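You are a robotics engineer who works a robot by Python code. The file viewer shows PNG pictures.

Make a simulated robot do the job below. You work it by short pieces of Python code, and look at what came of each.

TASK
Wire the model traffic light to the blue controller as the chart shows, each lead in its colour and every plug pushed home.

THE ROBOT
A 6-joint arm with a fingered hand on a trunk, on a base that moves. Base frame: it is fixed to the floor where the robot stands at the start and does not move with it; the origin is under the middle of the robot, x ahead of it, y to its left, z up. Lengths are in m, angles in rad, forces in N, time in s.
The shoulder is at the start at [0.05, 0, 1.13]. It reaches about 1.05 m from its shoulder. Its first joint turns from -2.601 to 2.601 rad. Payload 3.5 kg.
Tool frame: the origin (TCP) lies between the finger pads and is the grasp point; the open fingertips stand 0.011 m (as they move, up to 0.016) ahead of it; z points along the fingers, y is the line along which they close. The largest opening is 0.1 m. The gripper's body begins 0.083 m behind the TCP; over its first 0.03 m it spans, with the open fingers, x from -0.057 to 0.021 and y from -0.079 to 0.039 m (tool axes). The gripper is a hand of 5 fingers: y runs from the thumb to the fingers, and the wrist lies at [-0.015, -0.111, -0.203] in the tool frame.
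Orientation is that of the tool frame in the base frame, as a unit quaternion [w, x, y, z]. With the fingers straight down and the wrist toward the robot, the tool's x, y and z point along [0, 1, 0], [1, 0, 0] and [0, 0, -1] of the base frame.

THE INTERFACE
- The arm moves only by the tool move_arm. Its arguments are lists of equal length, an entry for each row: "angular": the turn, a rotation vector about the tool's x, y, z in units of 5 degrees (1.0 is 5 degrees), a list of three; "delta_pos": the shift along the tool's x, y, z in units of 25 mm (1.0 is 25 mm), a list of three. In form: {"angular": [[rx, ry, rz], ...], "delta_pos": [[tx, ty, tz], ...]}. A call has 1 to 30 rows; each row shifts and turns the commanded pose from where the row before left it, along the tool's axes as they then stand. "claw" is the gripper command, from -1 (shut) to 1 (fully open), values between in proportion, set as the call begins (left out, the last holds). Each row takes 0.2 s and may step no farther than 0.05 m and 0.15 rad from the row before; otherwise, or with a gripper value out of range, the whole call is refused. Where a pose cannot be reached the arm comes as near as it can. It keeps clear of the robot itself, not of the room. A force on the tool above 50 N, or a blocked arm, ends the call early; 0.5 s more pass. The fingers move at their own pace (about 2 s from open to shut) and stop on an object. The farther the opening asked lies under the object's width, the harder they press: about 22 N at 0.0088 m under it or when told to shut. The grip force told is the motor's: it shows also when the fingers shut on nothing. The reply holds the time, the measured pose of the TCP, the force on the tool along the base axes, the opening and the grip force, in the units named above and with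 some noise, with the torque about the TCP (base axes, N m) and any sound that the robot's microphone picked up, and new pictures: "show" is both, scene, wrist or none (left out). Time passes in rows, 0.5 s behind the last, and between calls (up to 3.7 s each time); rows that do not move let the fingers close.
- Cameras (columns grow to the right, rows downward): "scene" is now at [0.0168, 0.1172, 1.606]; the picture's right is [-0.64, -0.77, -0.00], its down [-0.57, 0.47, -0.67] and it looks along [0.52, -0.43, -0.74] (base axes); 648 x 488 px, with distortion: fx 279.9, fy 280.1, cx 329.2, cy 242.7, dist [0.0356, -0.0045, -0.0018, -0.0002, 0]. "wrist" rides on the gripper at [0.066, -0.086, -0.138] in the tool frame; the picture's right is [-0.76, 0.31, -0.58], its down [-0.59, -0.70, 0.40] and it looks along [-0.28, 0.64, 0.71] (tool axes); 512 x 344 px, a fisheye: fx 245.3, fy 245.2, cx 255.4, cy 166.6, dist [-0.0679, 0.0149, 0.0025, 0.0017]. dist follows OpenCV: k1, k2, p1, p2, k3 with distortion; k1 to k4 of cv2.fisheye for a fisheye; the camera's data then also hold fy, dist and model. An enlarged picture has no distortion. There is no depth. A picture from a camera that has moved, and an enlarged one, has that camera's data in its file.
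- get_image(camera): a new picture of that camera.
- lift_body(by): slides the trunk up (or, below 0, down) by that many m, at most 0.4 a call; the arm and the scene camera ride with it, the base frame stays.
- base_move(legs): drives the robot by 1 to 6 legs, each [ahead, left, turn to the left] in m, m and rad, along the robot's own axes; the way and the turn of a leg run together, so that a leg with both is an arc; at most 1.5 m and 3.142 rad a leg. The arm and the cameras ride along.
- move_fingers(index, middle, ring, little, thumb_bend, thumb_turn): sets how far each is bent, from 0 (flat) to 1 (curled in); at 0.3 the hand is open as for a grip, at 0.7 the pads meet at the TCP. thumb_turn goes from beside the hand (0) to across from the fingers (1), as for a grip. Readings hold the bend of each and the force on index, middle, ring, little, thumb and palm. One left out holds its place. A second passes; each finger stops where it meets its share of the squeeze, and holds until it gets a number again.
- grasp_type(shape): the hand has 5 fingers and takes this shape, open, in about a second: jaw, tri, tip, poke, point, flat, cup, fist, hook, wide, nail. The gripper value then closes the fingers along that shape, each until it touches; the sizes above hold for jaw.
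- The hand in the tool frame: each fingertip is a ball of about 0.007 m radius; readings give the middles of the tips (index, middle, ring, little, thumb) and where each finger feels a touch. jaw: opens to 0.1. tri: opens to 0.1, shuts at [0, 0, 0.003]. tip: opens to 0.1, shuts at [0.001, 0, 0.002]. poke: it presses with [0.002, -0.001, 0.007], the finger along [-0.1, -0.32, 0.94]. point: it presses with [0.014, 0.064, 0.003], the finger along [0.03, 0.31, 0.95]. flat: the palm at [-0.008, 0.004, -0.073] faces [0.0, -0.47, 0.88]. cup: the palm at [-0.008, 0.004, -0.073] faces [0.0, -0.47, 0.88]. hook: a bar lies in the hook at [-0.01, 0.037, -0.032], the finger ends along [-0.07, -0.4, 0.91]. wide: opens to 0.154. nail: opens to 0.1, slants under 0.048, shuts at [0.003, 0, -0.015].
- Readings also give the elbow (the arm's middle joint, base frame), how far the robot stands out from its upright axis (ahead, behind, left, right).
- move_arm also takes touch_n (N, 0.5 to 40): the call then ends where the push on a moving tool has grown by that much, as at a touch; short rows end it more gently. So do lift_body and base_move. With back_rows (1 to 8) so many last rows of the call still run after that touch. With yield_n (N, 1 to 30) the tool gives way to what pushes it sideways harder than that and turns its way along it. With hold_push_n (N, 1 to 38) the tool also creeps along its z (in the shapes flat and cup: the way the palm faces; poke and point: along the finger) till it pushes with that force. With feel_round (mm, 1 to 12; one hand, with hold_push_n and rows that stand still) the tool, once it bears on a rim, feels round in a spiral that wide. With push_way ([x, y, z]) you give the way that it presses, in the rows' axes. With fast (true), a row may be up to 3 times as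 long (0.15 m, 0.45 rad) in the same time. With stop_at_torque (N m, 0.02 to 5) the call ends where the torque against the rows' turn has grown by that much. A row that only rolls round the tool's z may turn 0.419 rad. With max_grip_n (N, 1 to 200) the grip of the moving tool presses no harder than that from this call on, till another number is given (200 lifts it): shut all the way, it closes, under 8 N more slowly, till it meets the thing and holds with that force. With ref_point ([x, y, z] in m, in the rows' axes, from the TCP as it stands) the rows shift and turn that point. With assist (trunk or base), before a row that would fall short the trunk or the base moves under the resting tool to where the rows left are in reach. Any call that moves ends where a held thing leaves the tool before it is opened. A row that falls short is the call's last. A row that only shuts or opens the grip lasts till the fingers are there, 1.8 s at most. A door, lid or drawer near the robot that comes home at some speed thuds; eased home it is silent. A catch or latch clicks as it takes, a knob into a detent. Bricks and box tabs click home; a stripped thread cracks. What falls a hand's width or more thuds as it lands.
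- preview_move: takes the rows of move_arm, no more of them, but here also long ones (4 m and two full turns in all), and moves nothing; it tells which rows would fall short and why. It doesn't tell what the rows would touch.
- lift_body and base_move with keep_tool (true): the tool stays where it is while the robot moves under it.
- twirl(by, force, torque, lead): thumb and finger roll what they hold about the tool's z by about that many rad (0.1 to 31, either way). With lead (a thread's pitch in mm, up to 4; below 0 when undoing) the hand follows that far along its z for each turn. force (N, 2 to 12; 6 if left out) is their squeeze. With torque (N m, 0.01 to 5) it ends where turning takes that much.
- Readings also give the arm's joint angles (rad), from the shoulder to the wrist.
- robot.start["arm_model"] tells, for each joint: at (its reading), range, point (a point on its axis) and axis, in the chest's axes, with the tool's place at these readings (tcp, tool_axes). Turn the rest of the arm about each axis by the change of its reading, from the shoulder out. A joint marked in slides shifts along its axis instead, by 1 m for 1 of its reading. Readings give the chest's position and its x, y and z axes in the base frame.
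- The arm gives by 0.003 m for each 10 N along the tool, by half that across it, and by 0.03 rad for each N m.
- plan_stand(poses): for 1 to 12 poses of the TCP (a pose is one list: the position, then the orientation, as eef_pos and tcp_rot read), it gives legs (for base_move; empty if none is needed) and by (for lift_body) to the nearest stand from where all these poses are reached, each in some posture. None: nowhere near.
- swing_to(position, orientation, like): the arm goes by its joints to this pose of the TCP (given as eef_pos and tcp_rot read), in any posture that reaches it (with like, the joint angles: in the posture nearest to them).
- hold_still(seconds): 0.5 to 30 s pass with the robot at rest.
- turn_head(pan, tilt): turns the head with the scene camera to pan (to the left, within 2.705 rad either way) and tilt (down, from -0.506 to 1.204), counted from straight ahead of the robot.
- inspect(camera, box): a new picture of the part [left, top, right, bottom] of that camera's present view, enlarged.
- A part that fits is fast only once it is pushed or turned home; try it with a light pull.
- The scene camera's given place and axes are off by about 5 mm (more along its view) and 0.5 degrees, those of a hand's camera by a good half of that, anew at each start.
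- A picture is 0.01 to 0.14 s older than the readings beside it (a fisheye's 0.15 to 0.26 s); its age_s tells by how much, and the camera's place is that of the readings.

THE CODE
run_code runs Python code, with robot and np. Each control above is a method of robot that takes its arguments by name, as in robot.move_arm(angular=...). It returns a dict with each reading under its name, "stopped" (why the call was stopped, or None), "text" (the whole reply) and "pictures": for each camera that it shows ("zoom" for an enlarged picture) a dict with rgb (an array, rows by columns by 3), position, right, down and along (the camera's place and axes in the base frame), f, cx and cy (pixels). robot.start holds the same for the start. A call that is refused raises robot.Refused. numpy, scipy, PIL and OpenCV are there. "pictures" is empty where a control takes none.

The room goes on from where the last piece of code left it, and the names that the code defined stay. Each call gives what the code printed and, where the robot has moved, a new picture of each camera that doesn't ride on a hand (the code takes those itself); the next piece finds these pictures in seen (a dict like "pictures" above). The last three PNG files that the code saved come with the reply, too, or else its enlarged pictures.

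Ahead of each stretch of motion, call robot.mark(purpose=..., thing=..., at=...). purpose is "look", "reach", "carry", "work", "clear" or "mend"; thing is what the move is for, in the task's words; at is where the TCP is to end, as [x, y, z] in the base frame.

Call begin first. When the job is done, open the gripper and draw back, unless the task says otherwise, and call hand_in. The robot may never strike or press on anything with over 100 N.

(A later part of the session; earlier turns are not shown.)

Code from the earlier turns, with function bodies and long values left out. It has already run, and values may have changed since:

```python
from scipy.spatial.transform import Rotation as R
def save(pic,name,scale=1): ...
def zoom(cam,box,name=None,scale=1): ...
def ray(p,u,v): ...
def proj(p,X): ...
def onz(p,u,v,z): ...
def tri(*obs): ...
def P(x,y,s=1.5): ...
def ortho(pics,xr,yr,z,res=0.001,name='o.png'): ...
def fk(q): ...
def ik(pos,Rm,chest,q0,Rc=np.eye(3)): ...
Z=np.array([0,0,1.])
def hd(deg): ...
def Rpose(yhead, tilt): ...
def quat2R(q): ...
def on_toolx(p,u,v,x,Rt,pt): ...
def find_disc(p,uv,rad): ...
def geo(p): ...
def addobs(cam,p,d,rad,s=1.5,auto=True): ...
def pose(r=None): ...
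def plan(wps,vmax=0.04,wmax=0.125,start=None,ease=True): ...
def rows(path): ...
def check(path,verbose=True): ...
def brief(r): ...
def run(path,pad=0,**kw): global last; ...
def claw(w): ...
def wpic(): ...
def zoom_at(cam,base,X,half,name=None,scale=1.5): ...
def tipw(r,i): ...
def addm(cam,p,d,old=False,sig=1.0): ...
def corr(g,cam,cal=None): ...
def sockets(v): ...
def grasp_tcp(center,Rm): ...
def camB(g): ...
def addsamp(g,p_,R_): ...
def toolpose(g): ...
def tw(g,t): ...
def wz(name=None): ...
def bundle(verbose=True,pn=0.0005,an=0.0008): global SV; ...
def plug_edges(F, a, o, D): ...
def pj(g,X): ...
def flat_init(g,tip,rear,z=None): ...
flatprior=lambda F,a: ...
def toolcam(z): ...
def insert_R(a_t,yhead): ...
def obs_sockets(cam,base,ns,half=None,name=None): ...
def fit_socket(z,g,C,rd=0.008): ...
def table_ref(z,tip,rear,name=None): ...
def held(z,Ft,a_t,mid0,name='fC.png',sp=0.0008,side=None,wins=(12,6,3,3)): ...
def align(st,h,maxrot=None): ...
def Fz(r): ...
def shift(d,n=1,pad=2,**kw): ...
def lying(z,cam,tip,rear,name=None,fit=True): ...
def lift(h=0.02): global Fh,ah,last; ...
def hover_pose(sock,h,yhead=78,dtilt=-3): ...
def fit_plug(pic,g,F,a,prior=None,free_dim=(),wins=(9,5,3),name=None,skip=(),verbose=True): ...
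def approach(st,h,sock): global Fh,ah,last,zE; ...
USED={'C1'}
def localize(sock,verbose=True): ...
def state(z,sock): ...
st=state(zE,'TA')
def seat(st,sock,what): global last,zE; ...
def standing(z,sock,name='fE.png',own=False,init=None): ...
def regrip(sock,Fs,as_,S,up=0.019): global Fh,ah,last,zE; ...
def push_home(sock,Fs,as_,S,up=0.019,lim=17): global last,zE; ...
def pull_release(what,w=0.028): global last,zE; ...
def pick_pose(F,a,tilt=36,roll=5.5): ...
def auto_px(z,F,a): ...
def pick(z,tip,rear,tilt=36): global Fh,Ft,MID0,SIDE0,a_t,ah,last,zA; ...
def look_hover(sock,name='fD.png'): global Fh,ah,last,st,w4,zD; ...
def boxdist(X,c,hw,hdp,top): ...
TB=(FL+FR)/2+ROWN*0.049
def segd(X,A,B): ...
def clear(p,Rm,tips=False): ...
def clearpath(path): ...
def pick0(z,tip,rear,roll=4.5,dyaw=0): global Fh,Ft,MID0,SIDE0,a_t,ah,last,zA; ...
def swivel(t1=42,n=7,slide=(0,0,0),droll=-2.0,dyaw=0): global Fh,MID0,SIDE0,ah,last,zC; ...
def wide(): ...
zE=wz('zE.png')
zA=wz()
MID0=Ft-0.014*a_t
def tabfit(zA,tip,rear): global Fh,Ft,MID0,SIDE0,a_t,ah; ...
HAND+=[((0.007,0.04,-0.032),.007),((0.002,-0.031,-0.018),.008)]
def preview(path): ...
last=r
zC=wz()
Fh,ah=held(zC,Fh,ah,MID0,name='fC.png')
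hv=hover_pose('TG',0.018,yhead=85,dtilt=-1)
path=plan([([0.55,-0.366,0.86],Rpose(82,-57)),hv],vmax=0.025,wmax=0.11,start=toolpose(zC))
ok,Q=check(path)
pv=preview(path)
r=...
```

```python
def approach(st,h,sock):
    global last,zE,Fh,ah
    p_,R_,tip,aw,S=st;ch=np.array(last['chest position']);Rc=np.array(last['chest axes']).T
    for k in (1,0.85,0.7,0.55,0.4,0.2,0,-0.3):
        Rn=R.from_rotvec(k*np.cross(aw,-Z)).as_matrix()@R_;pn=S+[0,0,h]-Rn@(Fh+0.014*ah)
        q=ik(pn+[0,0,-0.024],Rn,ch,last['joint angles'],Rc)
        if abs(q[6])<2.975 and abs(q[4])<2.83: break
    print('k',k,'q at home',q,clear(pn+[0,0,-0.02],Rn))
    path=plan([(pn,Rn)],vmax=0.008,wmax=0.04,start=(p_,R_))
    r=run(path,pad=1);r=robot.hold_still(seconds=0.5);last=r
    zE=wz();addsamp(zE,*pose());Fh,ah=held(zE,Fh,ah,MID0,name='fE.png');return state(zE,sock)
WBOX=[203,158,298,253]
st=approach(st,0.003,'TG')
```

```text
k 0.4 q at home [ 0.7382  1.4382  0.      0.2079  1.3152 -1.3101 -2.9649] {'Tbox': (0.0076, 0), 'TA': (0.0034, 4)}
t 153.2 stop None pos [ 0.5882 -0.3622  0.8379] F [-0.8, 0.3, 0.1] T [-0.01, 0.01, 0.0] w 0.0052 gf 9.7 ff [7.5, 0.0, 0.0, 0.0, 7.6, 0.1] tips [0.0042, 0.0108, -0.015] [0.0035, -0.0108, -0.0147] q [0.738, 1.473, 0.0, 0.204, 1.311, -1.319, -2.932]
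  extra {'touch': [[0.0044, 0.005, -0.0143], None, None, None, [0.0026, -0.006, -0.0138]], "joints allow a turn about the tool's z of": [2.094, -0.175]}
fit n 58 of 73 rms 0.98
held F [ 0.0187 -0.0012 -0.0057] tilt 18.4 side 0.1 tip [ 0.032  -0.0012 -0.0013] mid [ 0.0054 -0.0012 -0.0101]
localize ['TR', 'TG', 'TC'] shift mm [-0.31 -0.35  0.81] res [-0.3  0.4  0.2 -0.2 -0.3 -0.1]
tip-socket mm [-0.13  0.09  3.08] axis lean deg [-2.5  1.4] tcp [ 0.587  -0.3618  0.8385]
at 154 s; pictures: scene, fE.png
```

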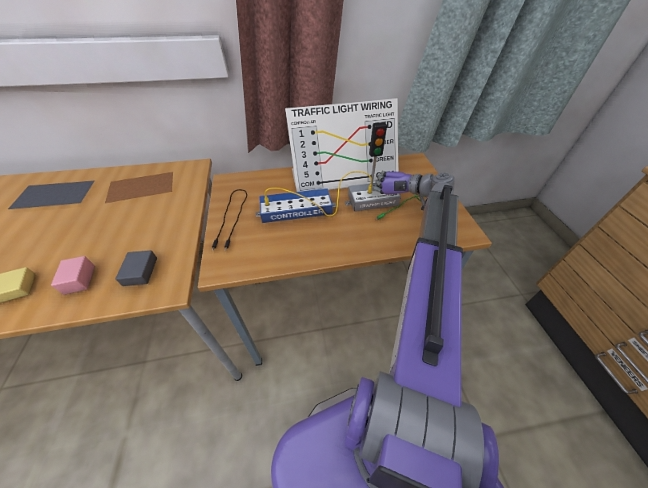

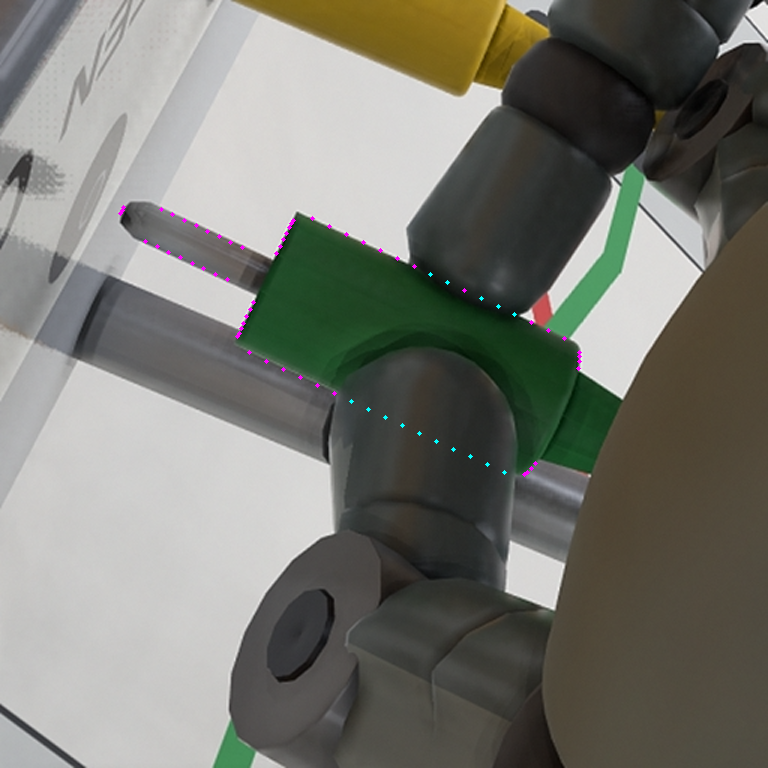

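```python
def seat(st,sock,what,extra=0.005):
    global last,zE
    p_,R_,tip,aw,S=st
    robot.mark(purpose='work',thing=what,at=(p_+(S-tip)-[0,0,0.014]).tolist())
    dxy=np.r_[(S-tip)[:2],0];h=tip[2]-S[2];n=int(round((h+extra)/0.0012))
    path=[(p_,R_)]+[(p_+dxy+[0,0,-0.0012*(i+1)],R_) for i in range(n)]
    r=run(path,touch_n=3.5)
    r=robot.hold_still(seconds=0.5);last=r;brief(r)
    zE=wz();print('moved',(toolpose(zE)[0]-p_)*1000)
    return standing(zE,sock)
Fs,as_,S=seat(st,'TG','push green plug into traffic light GREEN')
```

```text
t 155.8 stop None pos [ 0.5871 -0.3615  0.8305] F [-0.1, 0.1, 1.3] T [0.0, 0.04, 0.01] w 0.0048 gf 16.6 ff [9.4, 0.1, 0.0, 0.1, 8.9, 0.1] tips [0.0042, 0.0108, -0.015] [0.0036, -0.0112, -0.0148] q [0.738, 1.463, 0.0, 0.206, 1.312, -1.316, -2.941]
  extra {'touch': [[0.0039, 0.0057, -0.0144], None, None, None, [0.0036, -0.0059, -0.0132]], "joints allow a turn about the tool's z of": [2.094, -0.175]}
t 156.3 stop None pos [ 0.5872 -0.3618  0.8302] F [-0.7, 0.3, 1.3] T [-0.02, 0.01, 0.0] w 0.005 gf 10.1 ff [9.3, 0.0, 0.0, 0.0, 9.6, 0.0] tips [0.0044, 0.0094, -0.0167] [0.0033, -0.0118, -0.0166] q [0.738, 1.463, 0.0, 0.206, 1.312, -1.316, -2.941]
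  extra {'mean force': [-0.03, -0.04, 0.75], 'touch': [[0.003, 0.006, -0.0139], None, None, None, [0.0034, -0.0059, -0.0133]]}
moved [ 0.9576 -1.2865 -7.6731]
localize ['TR', 'TG', 'TC'] shift mm [ 0.25 -1.25  0.58] res [-0.3  0.4  0.  -0.4  0.2  0.3]
fit n 53 of 73 rms 0.98
gap mm 10.5 top leans deg [ 4.2 -1.6] foot off [0.64 0.12 0.  ] mid in tool [ 0.0043 -0.0007 -0.0096]
at 156 s; pictures: scene, fE.png
```

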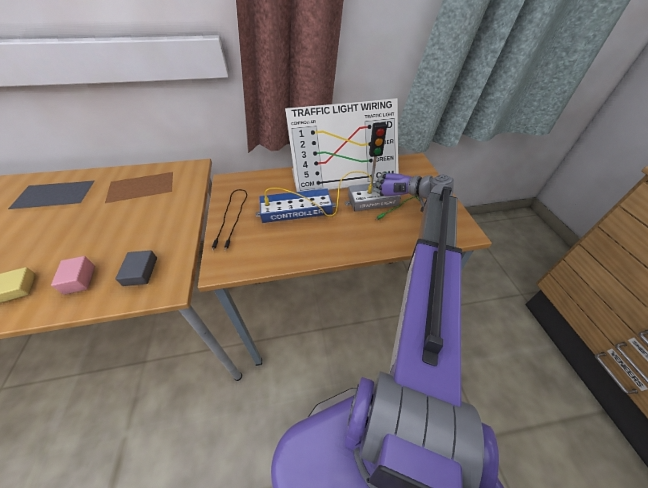

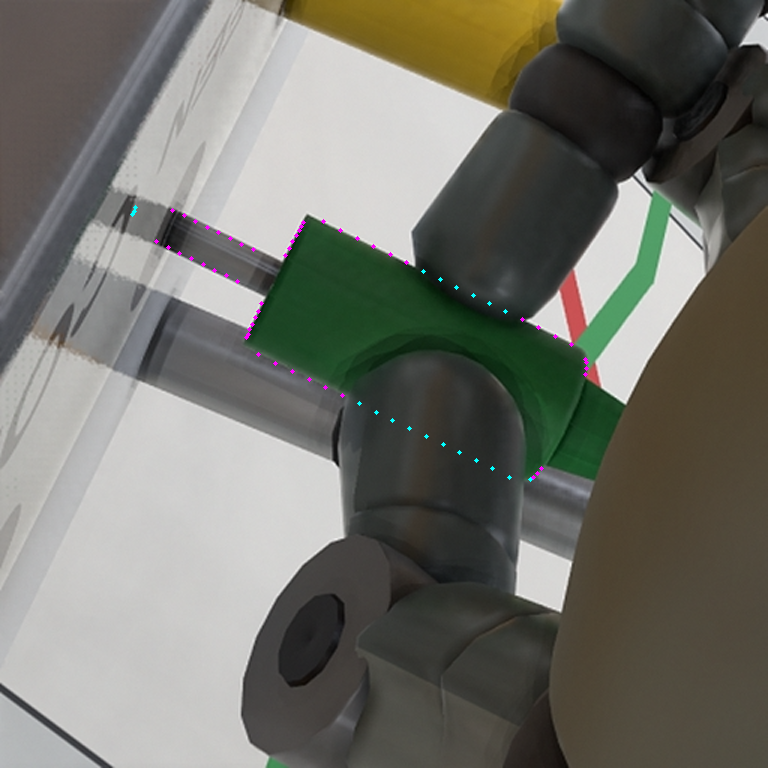

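```python
p2,R2=toolpose(zE)
path=[(p2,R2)]+[(p2+[0,0,-0.0015*(i+1)],R2) for i in range(7)]
check(path)
r=run(path,touch_n=14)
zE=wz('zE.png');print('moved',(toolpose(zE)[0]-p2)*1000)
```

```text
rows 7 min [ 0.74  1.45  0.    0.21  1.32 -1.32 -2.96] max [ 0.74  1.46  0.    0.21  1.32 -1.31 -2.94] maxstep [0. 0. 0. 0. 0. 0. 0.]
t 158.0 stop None pos [ 0.5867 -0.361   0.8233] F [0.0, 0.5, 9.7] T [0.01, 0.12, 0.01] w 0.0041 gf 21.8 ff [18.6, 0.0, 0.0, 0.0, 17.9, 0.0] tips [0.0049, 0.0091, -0.0158] [0.0028, -0.01, -0.0153] q [0.738, 1.45, 0.0, 0.204, 1.316, -1.314, -2.953]
  extra {'touch': [[0.0025, 0.0058, -0.0125], None, None, None, [0.0015, -0.0059, -0.0109]], "joints allow a turn about the tool's z of": [2.094, 0.0]}
moved [-1.4465  1.2531 -8.4767]
at 158 s; pictures: scene, zE.png
```

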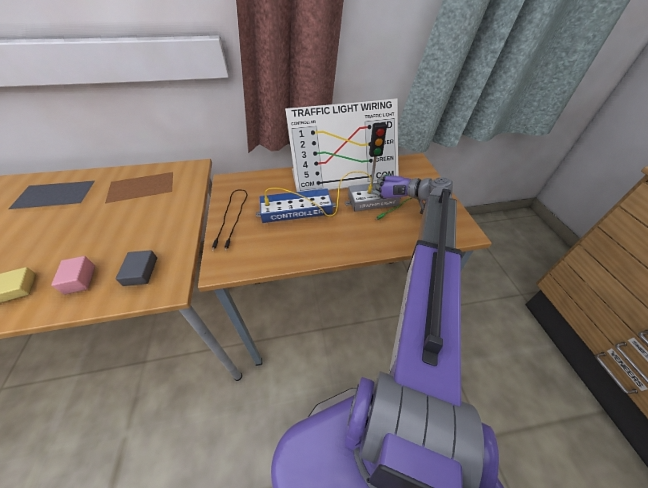

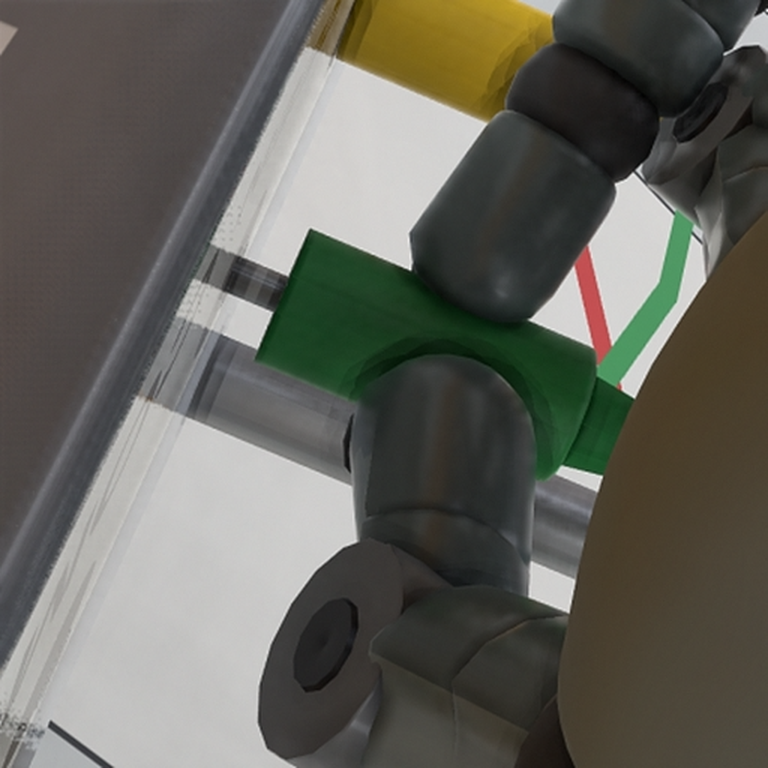

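```python
p2,R2=toolpose(zE);hv_=R2[:,2].copy();hv_[2]=0;hv_/=np.linalg.norm(hv_)
path=[(p2,R2)]+[(p2+hv_*0.0012*min(1,(i+1)/3)+[0,0,-0.0013*(i+1)],R2) for i in range(8)]
check(path)
r=run(path,touch_n=8)
zE=wz('zE.png');print('moved',(toolpose(zE)[0]-p2)*1000)
```

```text
rows 8 min [ 0.74  1.43  0.    0.21  1.32 -1.32 -2.97] max [ 0.74  1.45  0.    0.21  1.32 -1.31 -2.96] maxstep [0. 0. 0. 0. 0. 0. 0.]
t 160.0 stop stopped in row 7: the force on the tool changed by as much as was asked; the commanded pose now lies on the row's line, as far along as the tool got pos [ 0.5858 -0.3611  0.8187] F [-3.0, 0.2, 1.2] T [-0.02, 0.04, 0.04] w 0.004 gf 21.8 ff [22.5, 0.0, 0.0, 0.0, 22.2, 0.0] tips [0.0038, 0.0085, -0.0163] [0.0028, -0.01, -0.0153] q [0.738, 1.445, 0.0, 0.206, 1.314, -1.312, -2.958]
  extra {'touch': [[0.0006, 0.0066, -0.0111], None, None, None, [0.0021, -0.0059, -0.0111]], "joints allow a turn about the tool's z of": [2.094, 0.0], 'heard': 'snap', 'stopped in row 7': "the force on the tool changed by as much as was asked; the commanded pose now lies on the row's line, as far along as the tool got"}
moved [-0.6835 -0.0888 -4.256 ]
at 160 s; pictures: scene, zE.png
```

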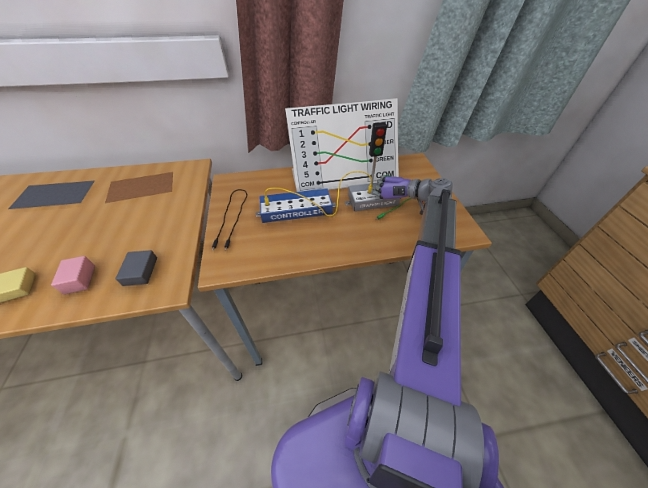

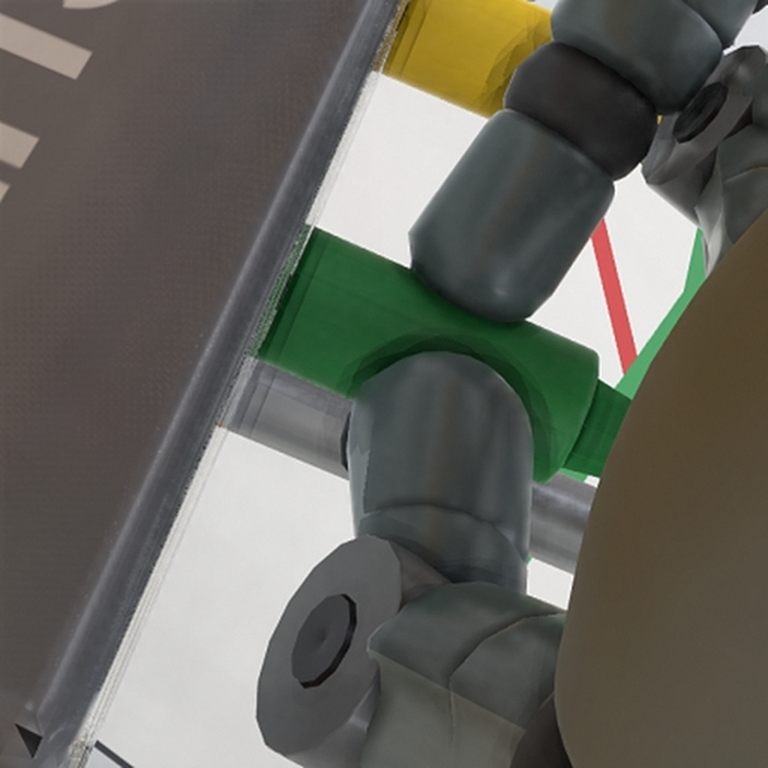

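```python
pull_release('green plug in traffic light GREEN',w=0.022);USED.add('TG')
s5=robot.get_image(camera='scene')['pictures']['scene']
zb=zoom_at('scene',s5,[0.48,-0.33,0.766],24,'zb.png')
```

```text
t 161.3 stop None pos [ 0.5861 -0.3612  0.8192] F [-4.2, 0.5, -1.4] T [-0.09, 0.02, 0.01] w 0.0043 gf 22.0 ff [22.4, 0.0, 0.0, 0.0, 22.2, 0.0] tips [0.0038, 0.0085, -0.0163] [0.0033, -0.0109, -0.0148] q [0.738, 1.447, 0.0, 0.206, 1.314, -1.312, -2.96]
  extra {'mean force': [-4.46, -0.45, -1.43], 'touch': [[0.0007, 0.0055, -0.0107], None, None, None, [0.003, -0.0063, -0.0105]], "joints allow a turn about the tool's z of": [2.094, 0.0]}
t 162.3 stop None pos [ 0.5865 -0.3607  0.8202] F [-4.9, -0.2, -2.9] T [-0.05, 0.01, 0.0] w 0.004 gf 21.8 ff [22.6, 0.1, 0.0, 0.0, 22.1, 0.1] tips [0.0038, 0.0085, -0.0163] [0.0033, -0.0109, -0.0148] q [0.738, 1.447, 0.0, 0.206, 1.314, -1.312, -2.958]
  extra {'mean force': [-4.67, -0.51, -3.57], 'touch': [[0.0018, 0.0056, -0.0123], None, None, None, [0.0026, -0.0062, -0.0111]], "joints allow a turn about the tool's z of": [2.094, 0.0]}
t 164.5 stop None pos [ 0.5862 -0.3606  0.8202] F [0.2, -0.1, 0.2] T [0.0, -0.03, -0.04] w 0.023 gf 0.1 ff [0.1, 0.0, 0.0, 0.0, 0.0, 0.0] tips [0.0028, 0.0188, -0.0136] [0.0017, -0.0188, -0.0154] q [0.738, 1.447, 0.0, 0.206, 1.314, -1.312, -2.958]
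  extra {'mean force': [-0.87, 0.0, -0.58], "joints allow a turn about the tool's z of": [2.094, 0.0]}
at 165 s; pictures: scene, zD.png, zE.png, zb.png
```

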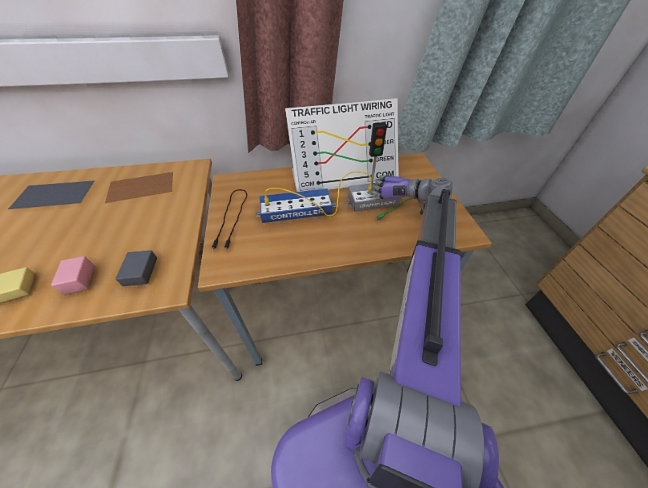

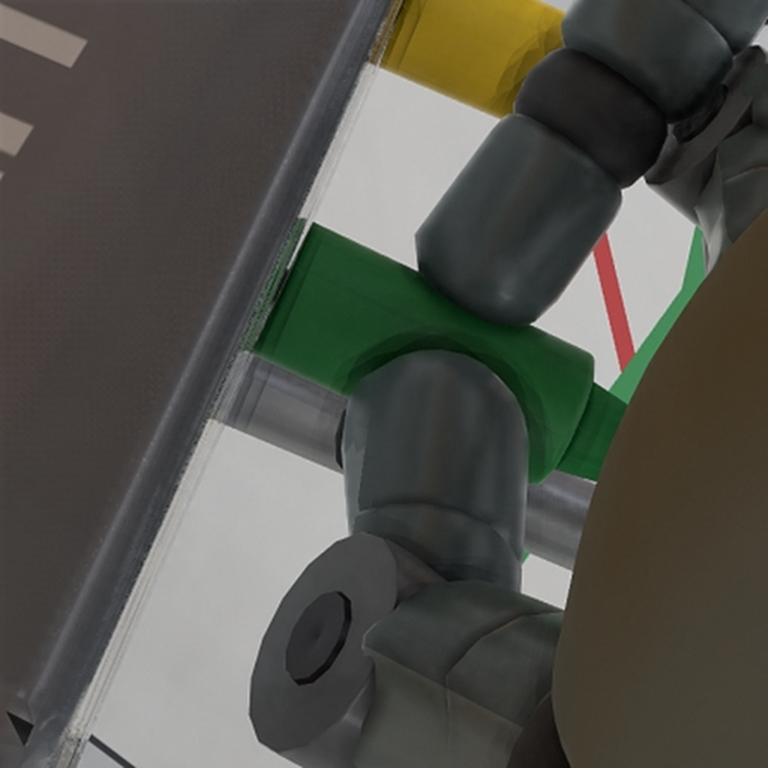

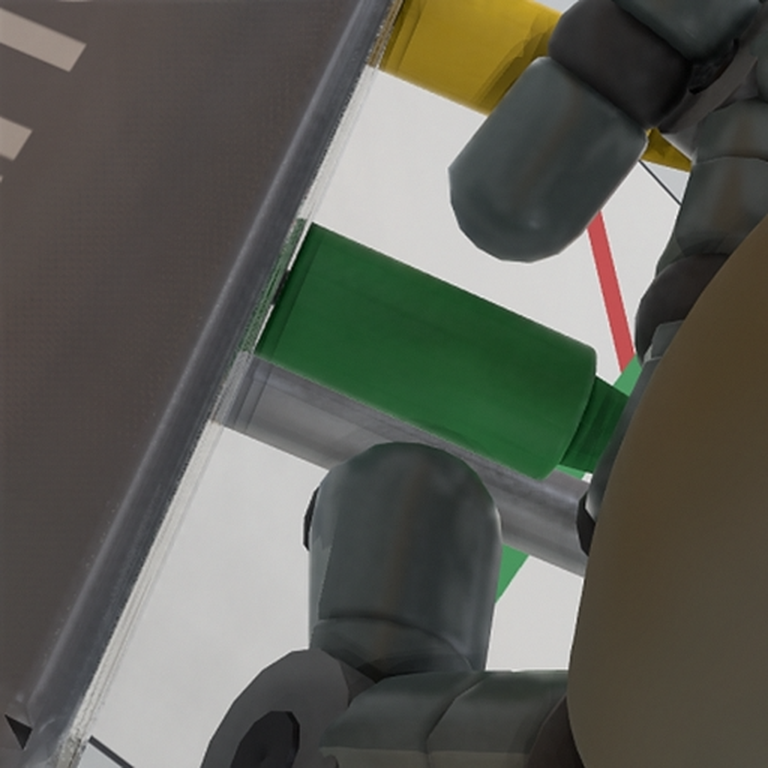

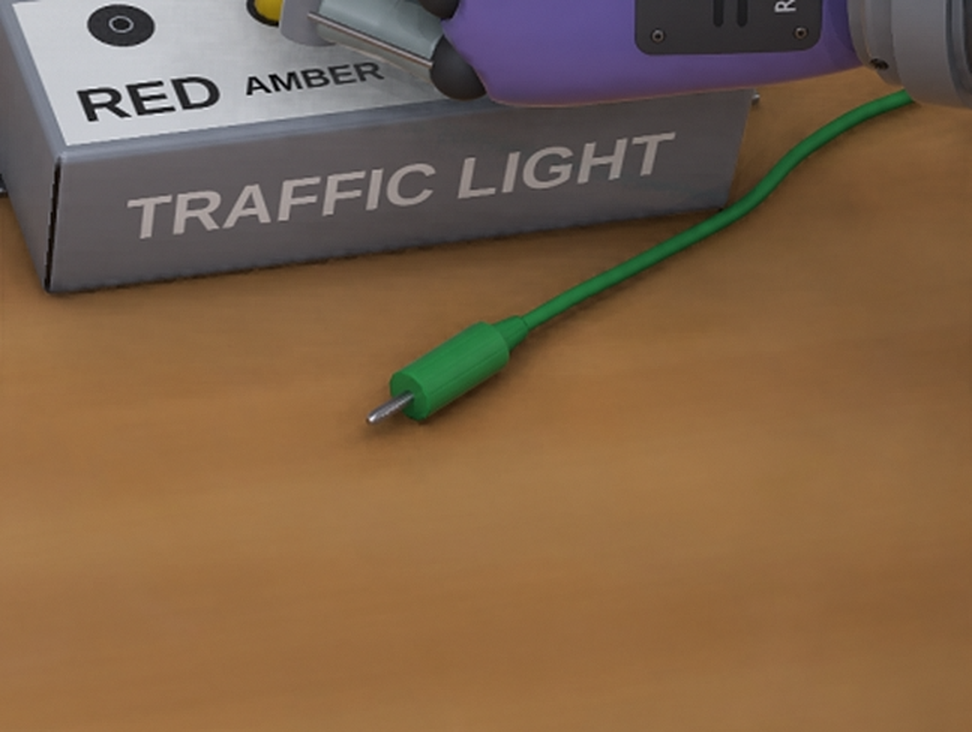

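```python
F2,a2=lying(zb,'scene',(368,421),(495,342));m2=F2-0.014*a2
print('gap to box',boxdist(m2,TB,0.087,0.049,0.805))
MIDT=np.array([0.0048,0.002,-0.0118])
H0=list(HAND)
HAND[0]=((0.004,0.0175,-0.0145),.007);HAND[1]=((0.006,0.029,-0.025),.007);HAND[2]=((0.008,0.047,-0.039),.009);HAND[21]=((0.007,0.038,-0.032),.007)
for dy in (0,-10,-20,-28):
    for roll in (0,-5,-10):
        ad=R.from_rotvec([0,0,np.radians(dy)]).apply(a2);pp,Rp=pick_pose(m2+0.014*ad,ad,27,roll)
        ds=[round(1000*(boxdist(pp+Rp@np.array(HAND[i][0]),TB,0.087,0.049,0.805)-HAND[i][1])) for i in (2,3,4,5,6,8,9,17)]
        print(dy,roll,ds,{k:v for k,v in clear(pp,Rp).items() if k!='Tbox'})
HAND[:]=H0
```

```text
fit n 71 of 73 rms 0.59
lying mid [ 0.4879 -0.3212  0.7665] yaw 106.5
gap to box 0.04903372935916296
0 0 [-4, 15, 4, -2, -8, -5, -12, 7] {'table': (0.0027, 22)}
0 -5 [-2, 20, 5, -2, -7, -3, -10, 10] {'table': (-0.0001, 22)}
0 -10 [0, 24, 6, -1, -6, -1, -8, 12] {'table': (-0.0034, 14)}
-10 0 [-6, 16, 6, 2, 0, -4, -10, 13] {'table': (0.0027, 22)}
-10 -5 [-3, 21, 7, 3, 1, 0, -7, 17] {'table': (-0.0001, 22)}
-10 -10 [-1, 26, 8, 3, 1, 5, -3, 21] {'table': (-0.0034, 14)}
-20 0 [-6, 18, 8, 8, 9, 4, 2, 21] {'table': (0.0027, 22)}
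-20 -5 [-3, 23, 9, 8, 9, 8, 5, 25] {'table': (-0.0001, 22)}
-20 -10 [-1, 28, 10, 9, 10, 13, 9, 30] {'table': (-0.0034, 14)}
-28 0 [-5, 20, 11, 13, 16, 11, 12, 28] {'table': (0.0027, 22)}
-28 -5 [-3, 25, 12, 13, 17, 16, 16, 33] {'table': (-0.0001, 22)}
-28 -10 [0, 31, 13, 14, 18, 20, 19, 38] {'table': (-0.0034, 14)}
at 165 s; pictures: none, as the robot has not moved
```

```python
w4=wpic();save(w4,'w4.png',2)
zb2=zoom_at('scene',s5,[0.47,-0.52,0.766],40,'zb.png')
```

```text
at 165 s; pictures: w4.png, zb.png
```

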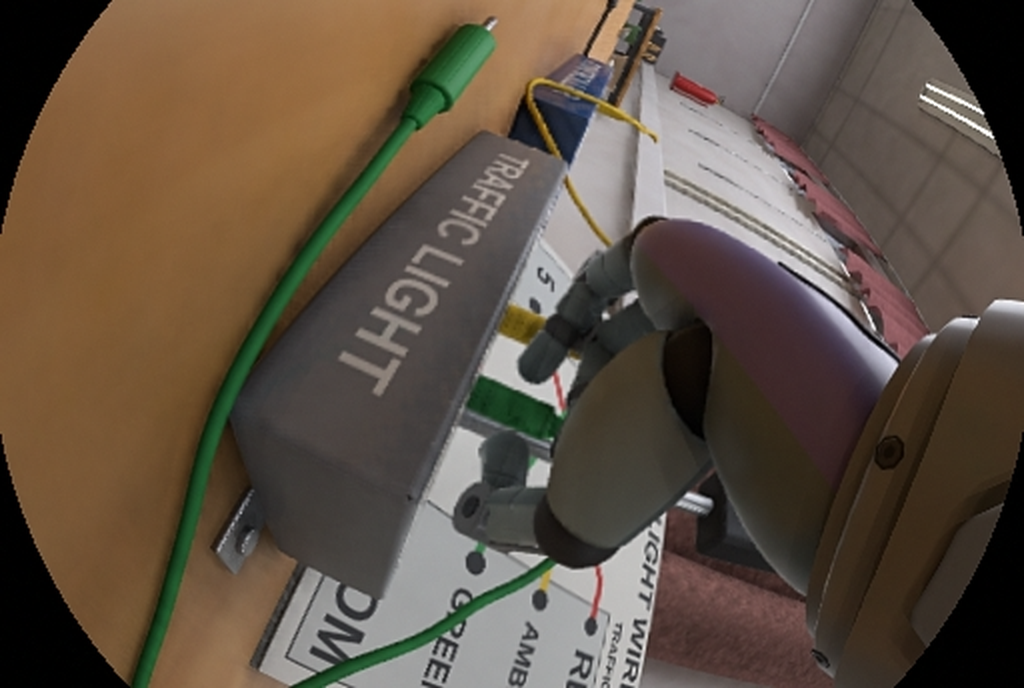

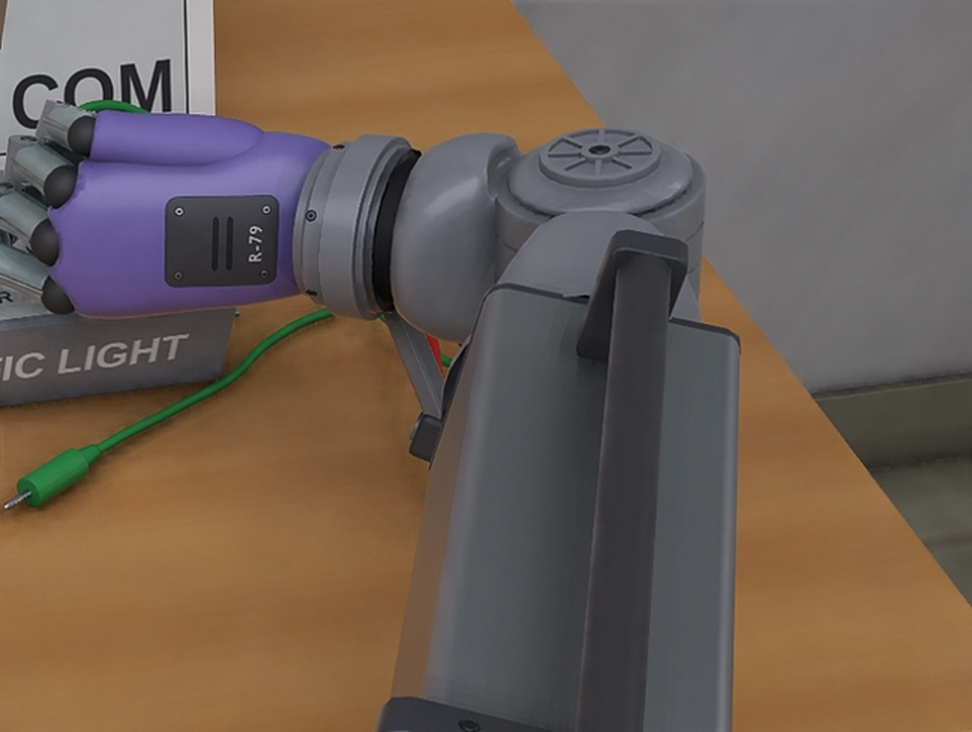

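```python
def tipos(Rm,tipw_,ty=0.019): return tipw_-Rm@np.array([0.0035,ty,-0.0145])
ad=R.from_rotvec([0,0,np.radians(-20)]).apply(a2);Rs=R.from_rotvec(np.radians(-2)*ad).as_matrix()@Rpose(106.5-20-90,20)
yl=np.cross(a2,Z)
tipA=m2+yl*0.0095+Z*0.016
pA_=tipos(Rs,tipA,0.018)
p0,R0=toolpose(zE);hb=R0[:,2].copy();hb[2]=0;hb/=np.linalg.norm(hb)
path=plan([(p0-hb*0.04+[0,0,0.012],R0),([0.50,-0.345,0.85],Rpose(55,-35)),(pA_+[-0.004,0,0.045],Rpose(8,10)),(pA_,Rs)],vmax=0.028,start=(p0,R0))
ok,Q=check(path);clearpath(path);pv=preview(path)
for dz,dy in((0,0),(-0.005,0),(-0.009,0),(-0.011,-0.004),(-0.013,-0.012)):
    print(dz,dy,clear(pA_+Z*dz+yl*dy,Rs))
```

```text
rows 21 min [ 0.67  1.45  0.    0.11  0.59 -1.35 -2.96] max [ 0.77  1.64  0.    0.21  1.32 -1.17 -0.7 ] maxstep [0.02 0.04 0.   0.02 0.1  0.05 0.16]
clear {'Tbox': (0.0018, 2, 21), 'TA': (0.0034, 4, 0), 'TG': (-0.0006, 10, 0), 'table': (0.0156, 22, 21)}
every row is in reach

0 0 {'Tbox': (0.0018, 2), 'table': (0.0156, 22)}
-0.005 0 {'Tbox': (0.0013, 2), 'table': (0.0106, 22)}
-0.009 0 {'Tbox': (0.0013, 2), 'table': (0.0066, 22)}
-0.011 -0.004 {'Tbox': (0.0048, 2), 'table': (0.0046, 22)}
-0.013 -0.012 {'Tbox': (0.0118, 2), 'table': (0.0026, 22)}
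at 165 s; pictures: scene
```

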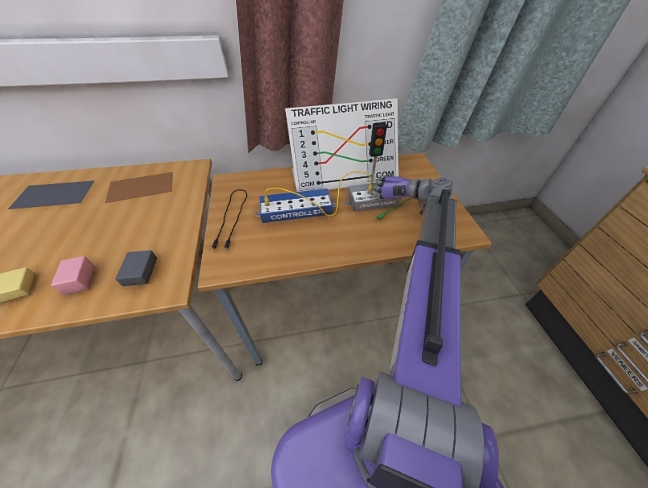

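```python
path=plan([(p0-hb*0.04+[0,0,0.012],R0),([0.50,-0.345,0.85],Rpose(55,-35)),(pA_+[-0.006,0,0.045],Rpose(8,10)),(pA_-yl*0.002+Z*0.002,Rs)],vmax=0.028,start=(p0,R0))
r=run(path[:4])
robot.mark(purpose='reach',thing='green lead, second plug',at=pA_.tolist())
r=run(path[3:])
r=robot.hold_still(seconds=0.5);last=r
w4=wpic();save(w4,'w4.png',2);addsamp(w4,*pose());print(toolpose(w4)[0]-pA_)
zE=zoom('wrist',[195,115,335,275],'zE.png',1.7)
s5=robot.get_image(camera='scene')['pictures']['scene']
zb=zoom_at('scene',s5,[0.50,-0.36,0.79],30,'zb.png')
```

```text
t 165.6 stop None pos [ 0.5367 -0.3558  0.8375] F [0.4, -0.6, 0.8] T [-0.04, 0.01, 0.01] w 0.0224 gf 0.0 ff [0.0, 0.1, 0.0, 0.1, 0.0, 0.0] tips [0.0028, 0.0188, -0.0136] [0.0017, -0.0188, -0.0154] q [0.77, 1.484, 0.0, 0.155, 1.251, -1.302, -2.82]
  extra {"joints allow a turn about the tool's z of": [2.094, -0.349]}
t 169.7 stop None pos [ 0.4783 -0.3179  0.7708] F [-0.6, -0.7, -0.6] T [0.01, 0.02, -0.03] w 0.0224 gf 0.0 ff [0.1, 0.0, 0.1, 0.0, 0.0, 0.1] tips [0.0028, 0.0188, -0.0136] [0.0017, -0.0188, -0.0154] q [0.705, 1.51, 0.0, 0.131, 0.707, -1.185, -0.703]
  extra {"joints allow a turn about the tool's z of": [2.443, -0.698]}
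[-0.0012 -0.0026  0.0018]
at 170 s; pictures: scene, w4.png, zE.png, zb.png
```

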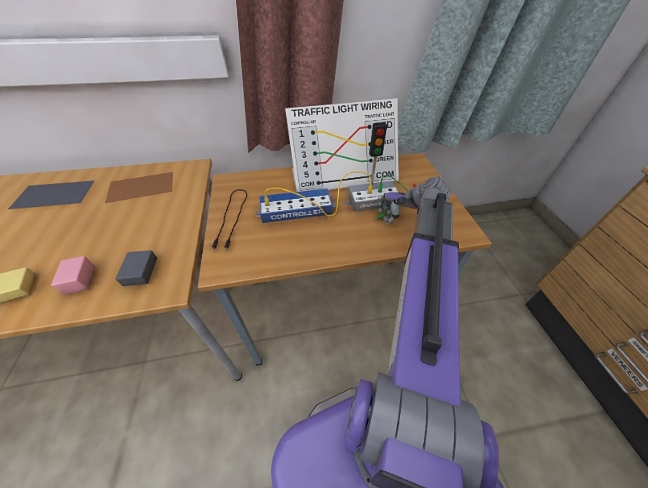

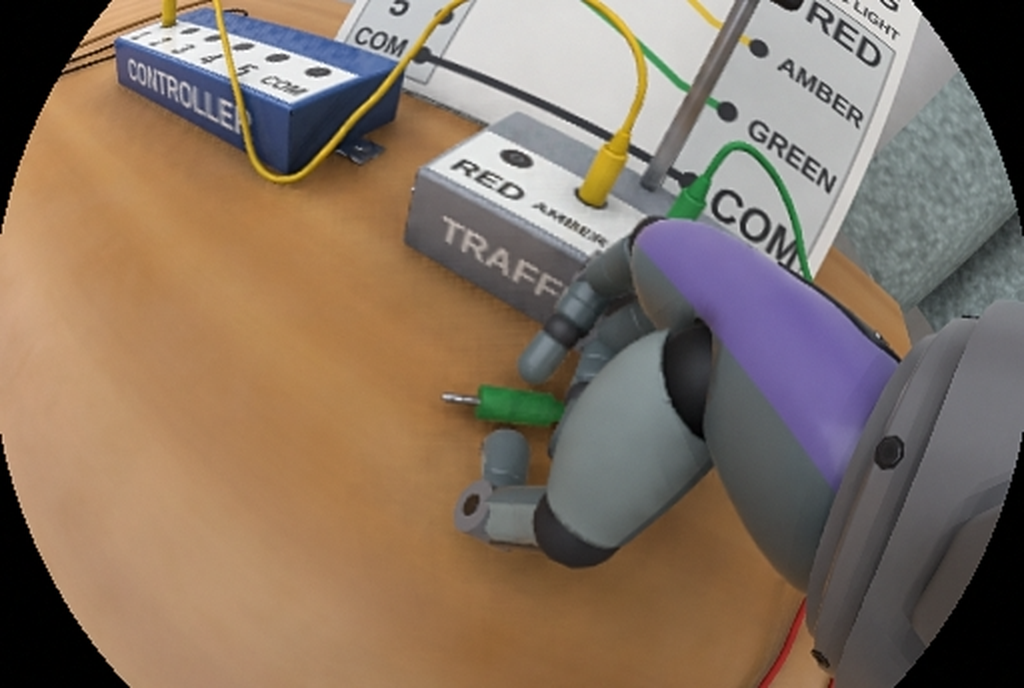

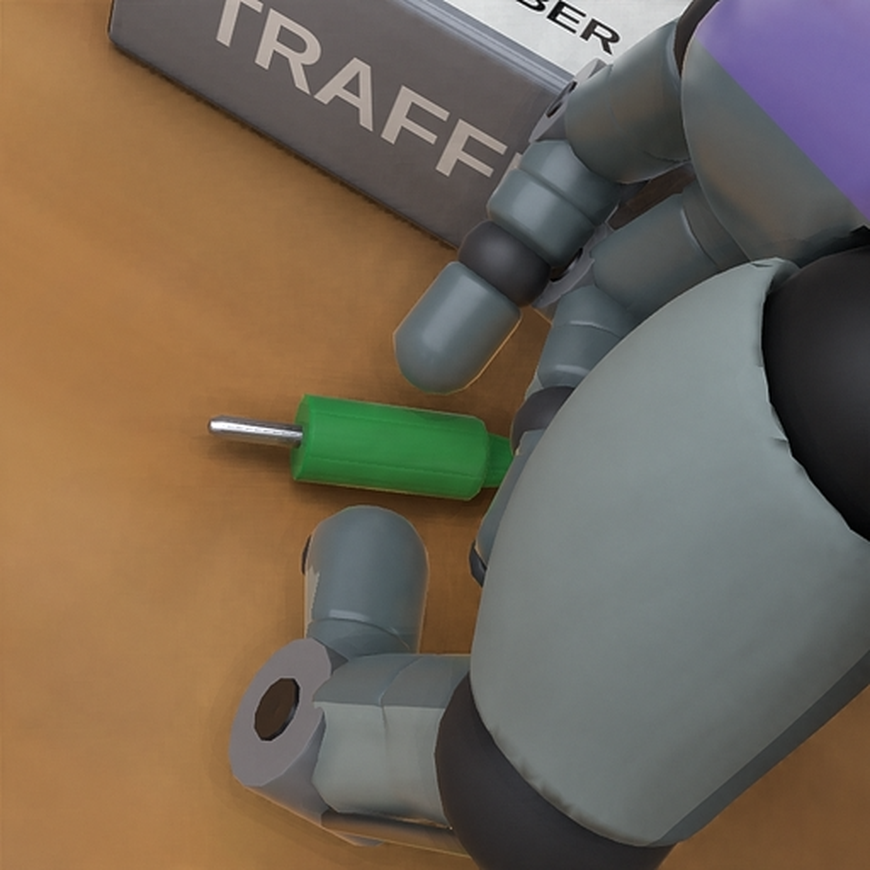

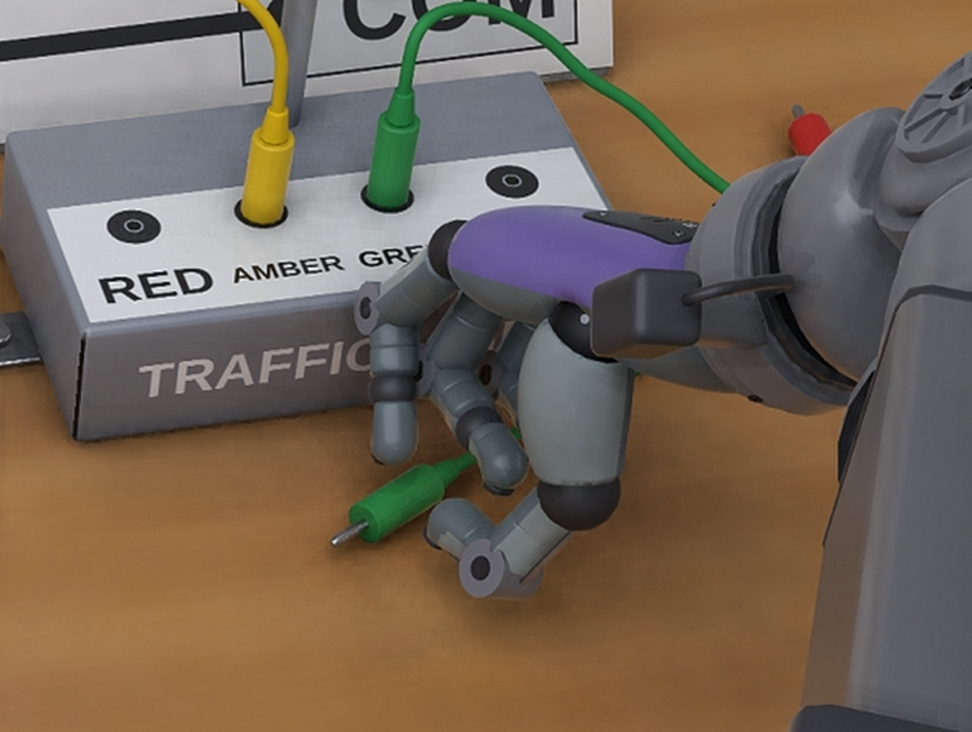

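```python
F2,a2=lying(zb,'scene',(332,545),(432,487));m2=F2-0.014*a2;yl=np.cross(a2,Z);yaw2=np.degrees(np.arctan2(a2[1],a2[0]))
p0,R0=toolpose(w4)
def Rp_(dy,tilt,roll):
    ad=hd(yaw2+dy);return R.from_rotvec(np.radians(roll)*ad).as_matrix()@Rpose(yaw2+dy-90,tilt)
mb=m2-a2*0.002
steps=[(0.0095,0.013,-20,20,-2),(0.0098,0.0085,-20,20,-2),(0.007,0.0062,-20,20,-1.5),(0.003,0.005,-19,21,-1),(-0.002,0.0048,-15,23,0),(-0.008,0.0048,-10,25,0.5),(-0.014,0.0048,-4,27,1),(-0.019,0.0048,1,29,1),(-0.022,0.0048,5,30,1)]
path=[(p0,R0)]+[(tipos(Rp_(dy,t,ro),mb+yl*l+Z*h,0.0188),Rp_(dy,t,ro)) for l,h,dy,t,ro in steps]
ok,Q=check(path);clearpath(path);assert ok and preview(path)
robot.mark(purpose='mend',thing='sweep the fallen green plug clear of the box',at=path[-1][0].tolist())
r=run(path,touch_n=5)
r=robot.hold_still(seconds=0.5);last=r;brief(r)
WBOX=[203,158,298,253]
zE=wz('zE.png')
s5=robot.get_image(camera='scene')['pictures']['scene']
zb=zoom_at('scene',s5,[0.48,-0.35,0.79],30,'zb.png')
```

```text
fit n 71 of 73 rms 0.55
lying mid [ 0.4879 -0.3212  0.7665] yaw 106.5
rows 9 min [ 0.7   1.48  0.    0.13  0.7  -1.62 -0.97] max [ 0.77  1.51  0.    0.21  0.78 -1.16 -0.7 ] maxstep [0.02 0.01 0.   0.02 0.02 0.1  0.06]
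clear {'Tbox': (0.0008, 2, 2), 'table': (0.0038, 5, 9)}
every row is in reach

t 172.7 stop None pos [ 0.4478 -0.3317  0.758 ] F [0.3, 0.9, 0.2] T [0.0, -0.01, -0.01] w 0.0218 gf 0.0 ff [0.1, 0.1, 0.1, 0.0, 0.1, 0.1] tips [0.0033, 0.0183, -0.0138] [0.0017, -0.0188, -0.0154] q [0.764, 1.484, 0.0, 0.211, 0.778, -1.621, -0.969]
  extra {"joints allow a turn about the tool's z of": [2.618, 0.0]}
t 173.2 stop None pos [ 0.4478 -0.3316  0.758 ] F [-0.6, -0.1, 0.2] T [-0.05, 0.03, -0.01] w 0.0218 gf 0.1 ff [0.1, 0.0, 0.0, 0.0, 0.0, 0.1] tips [0.0033, 0.0183, -0.0138] [0.0017, -0.0188, -0.0154] q [0.764, 1.484, 0.0, 0.211, 0.777, -1.621, -0.967]
  extra {'mean force': [-0.07, -0.14, 0.59]}
at 173 s; pictures: scene, zE.png, zb.png
```

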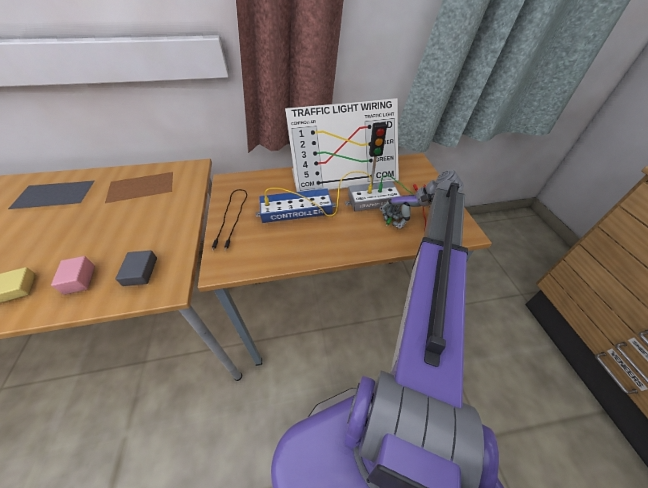

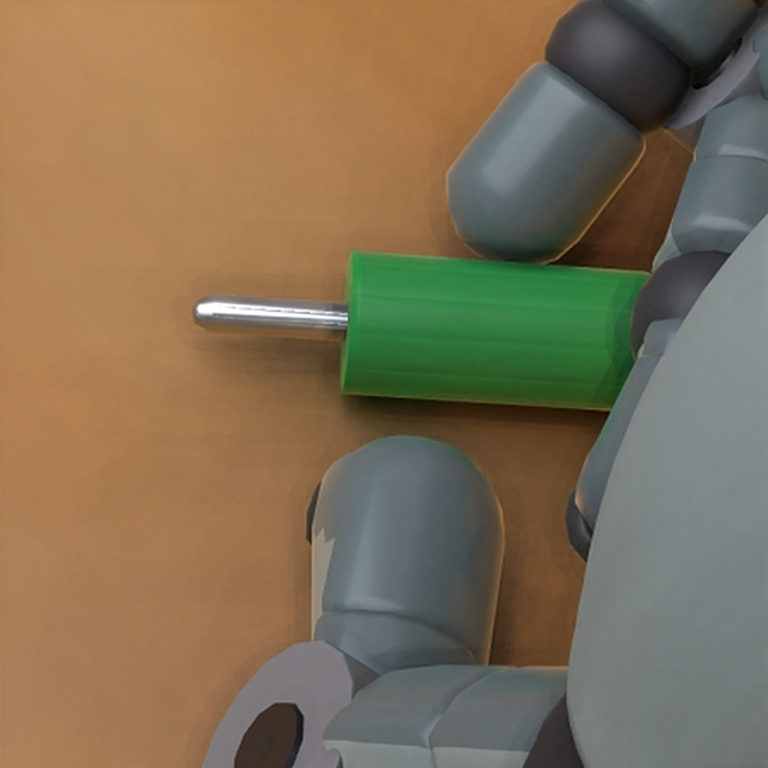

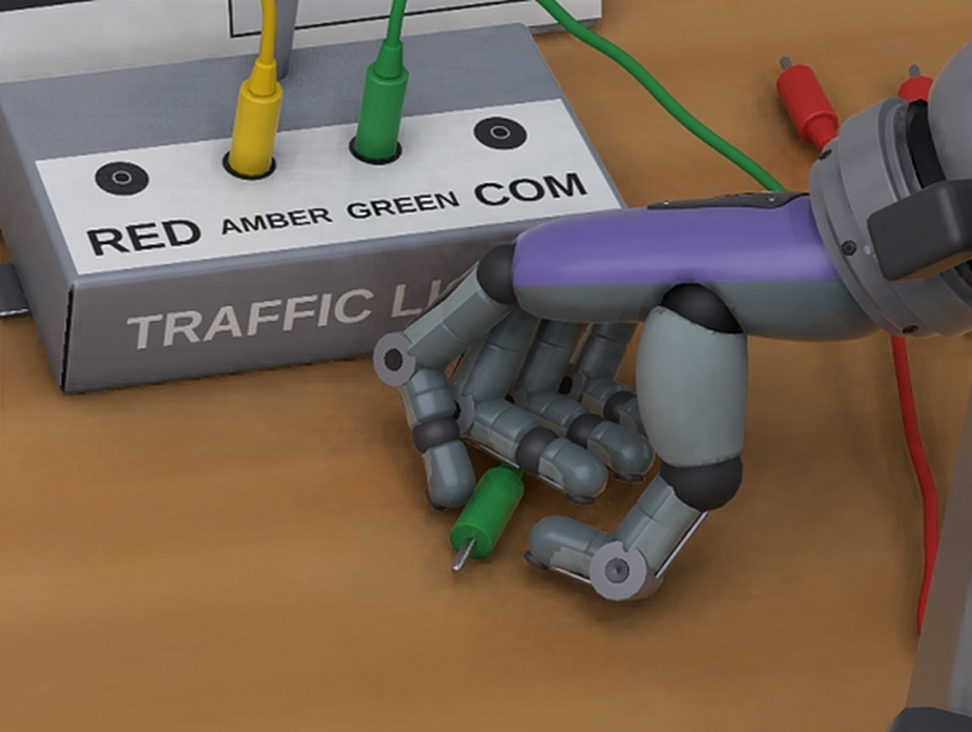

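```python
F2,a2=lying(zE,'wrist',(194,313),(660,340),name='fC.png');m2=F2-0.014*a2
p0,R0=toolpose(zE);print('mid in tool',R0.T@(m2-p0),R0.T@a2)
def pickn(m,a,Rp,p0,R0,midt=(0.0052,0.0005,-0.0118)):
    global last,zA
    pp=m-Rp@np.array(midt);print('correction',pp-p0,clear(pp,Rp))
    path=plan([(pp+[0,0,0.0022],Rp)],vmax=0.008,start=(p0,R0));assert preview(path)
    r=run(path)
    down=(pose()[1].T@-Z).tolist()
    r=robot.move_arm(angular=[[0,0,0]]*5,delta_pos=[[0,0,0]]*5,hold_push_n=3,push_way=down);last=r;brief(r)
    if max(r['finger forces'])<1.0:
        r=robot.move_arm(angular=[[0,0,0]]*3,delta_pos=[[0,0,0]]*3,hold_push_n=3,push_way=down);last=r;brief(r)
    r=robot.move_arm(angular=[[0,0,0]]*8,delta_pos=[[0,0,0]]*8,claw=-1,max_grip_n=5,hold_push_n=3,push_way=down);last=r;brief(r)
    zA=wz('zA.png');print('tcp',toolpose(zA)[0],toolpose(zA)[0]-pp)
    return r
r=pickn(m2,a2,R0,p0,R0,midt=(0.0052,0.002,-0.0118))
```

```text
fit n 51 of 73 rms 1.0
lying mid [ 0.4547 -0.3366  0.7665] yaw 128.1
mid in tool [-0.0022  0.0047 -0.0119] [ 0.8257 -0.2905  0.4835]
correction [ 0.0048 -0.0051 -0.0036] {'Tbox': (0.0023, 9), 'table': (0.0001, 5)}
every row is in reach

t 173.7 stop None pos [ 0.4532 -0.3365  0.7569] F [0.2, 0.1, -0.3] T [-0.03, 0.01, 0.01] w 0.0218 gf 0.1 ff [0.1, 0.0, 0.0, 0.0, 0.0, 0.1] tips [0.0033, 0.0183, -0.0138] [0.0017, -0.0188, -0.0154] q [0.764, 1.484, 0.0, 0.218, 0.777, -1.621, -0.967]
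  extra {"joints allow a turn about the tool's z of": [2.618, 0.0]}
t 174.9 stop None pos [ 0.4525 -0.3365  0.7559] F [0.6, 0.6, 3.2] T [-0.04, -0.06, 0.03] w 0.0215 gf 0.0 ff [1.6, 1.5, 0.1, 0.0, 0.1, 0.0] tips [0.0033, 0.0183, -0.0138] [0.0017, -0.0188, -0.0154] q [0.764, 1.482, 0.0, 0.218, 0.778, -1.618, -0.97]
  extra {'mean force': [0.44, 0.07, 1.6], 'touch': [[-0.0021, 0.0156, -0.008], [-0.0073, 0.0087, -0.0243], None, None, None], "joints allow a turn about the tool's z of": [2.618, 0.0]}
t 178.3 stop None pos [ 0.4516 -0.3359  0.7535] F [0.4, 0.1, 4.9] T [-0.06, -0.03, 0.03] w 0.0111 gf 5.3 ff [6.3, 0.0, 0.0, 0.1, 3.9, 0.0] tips [0.0034, 0.0136, -0.0152] [0.0031, -0.0115, -0.0164] q [0.764, 1.478, 0.0, 0.218, 0.777, -1.616, -0.972]
  extra {'mean force': [0.6, 0.19, 2.27], 'touch': [[0.0008, 0.0104, -0.0119], None, None, None, [0.0033, -0.0065, -0.0104]], "joints allow a turn about the tool's z of": [2.618, 0.0]}
tcp [ 0.4517 -0.3353  0.7531] [-0.0004  0.0008 -0.0006]
at 178 s; pictures: scene, fC.png, zA.png
```

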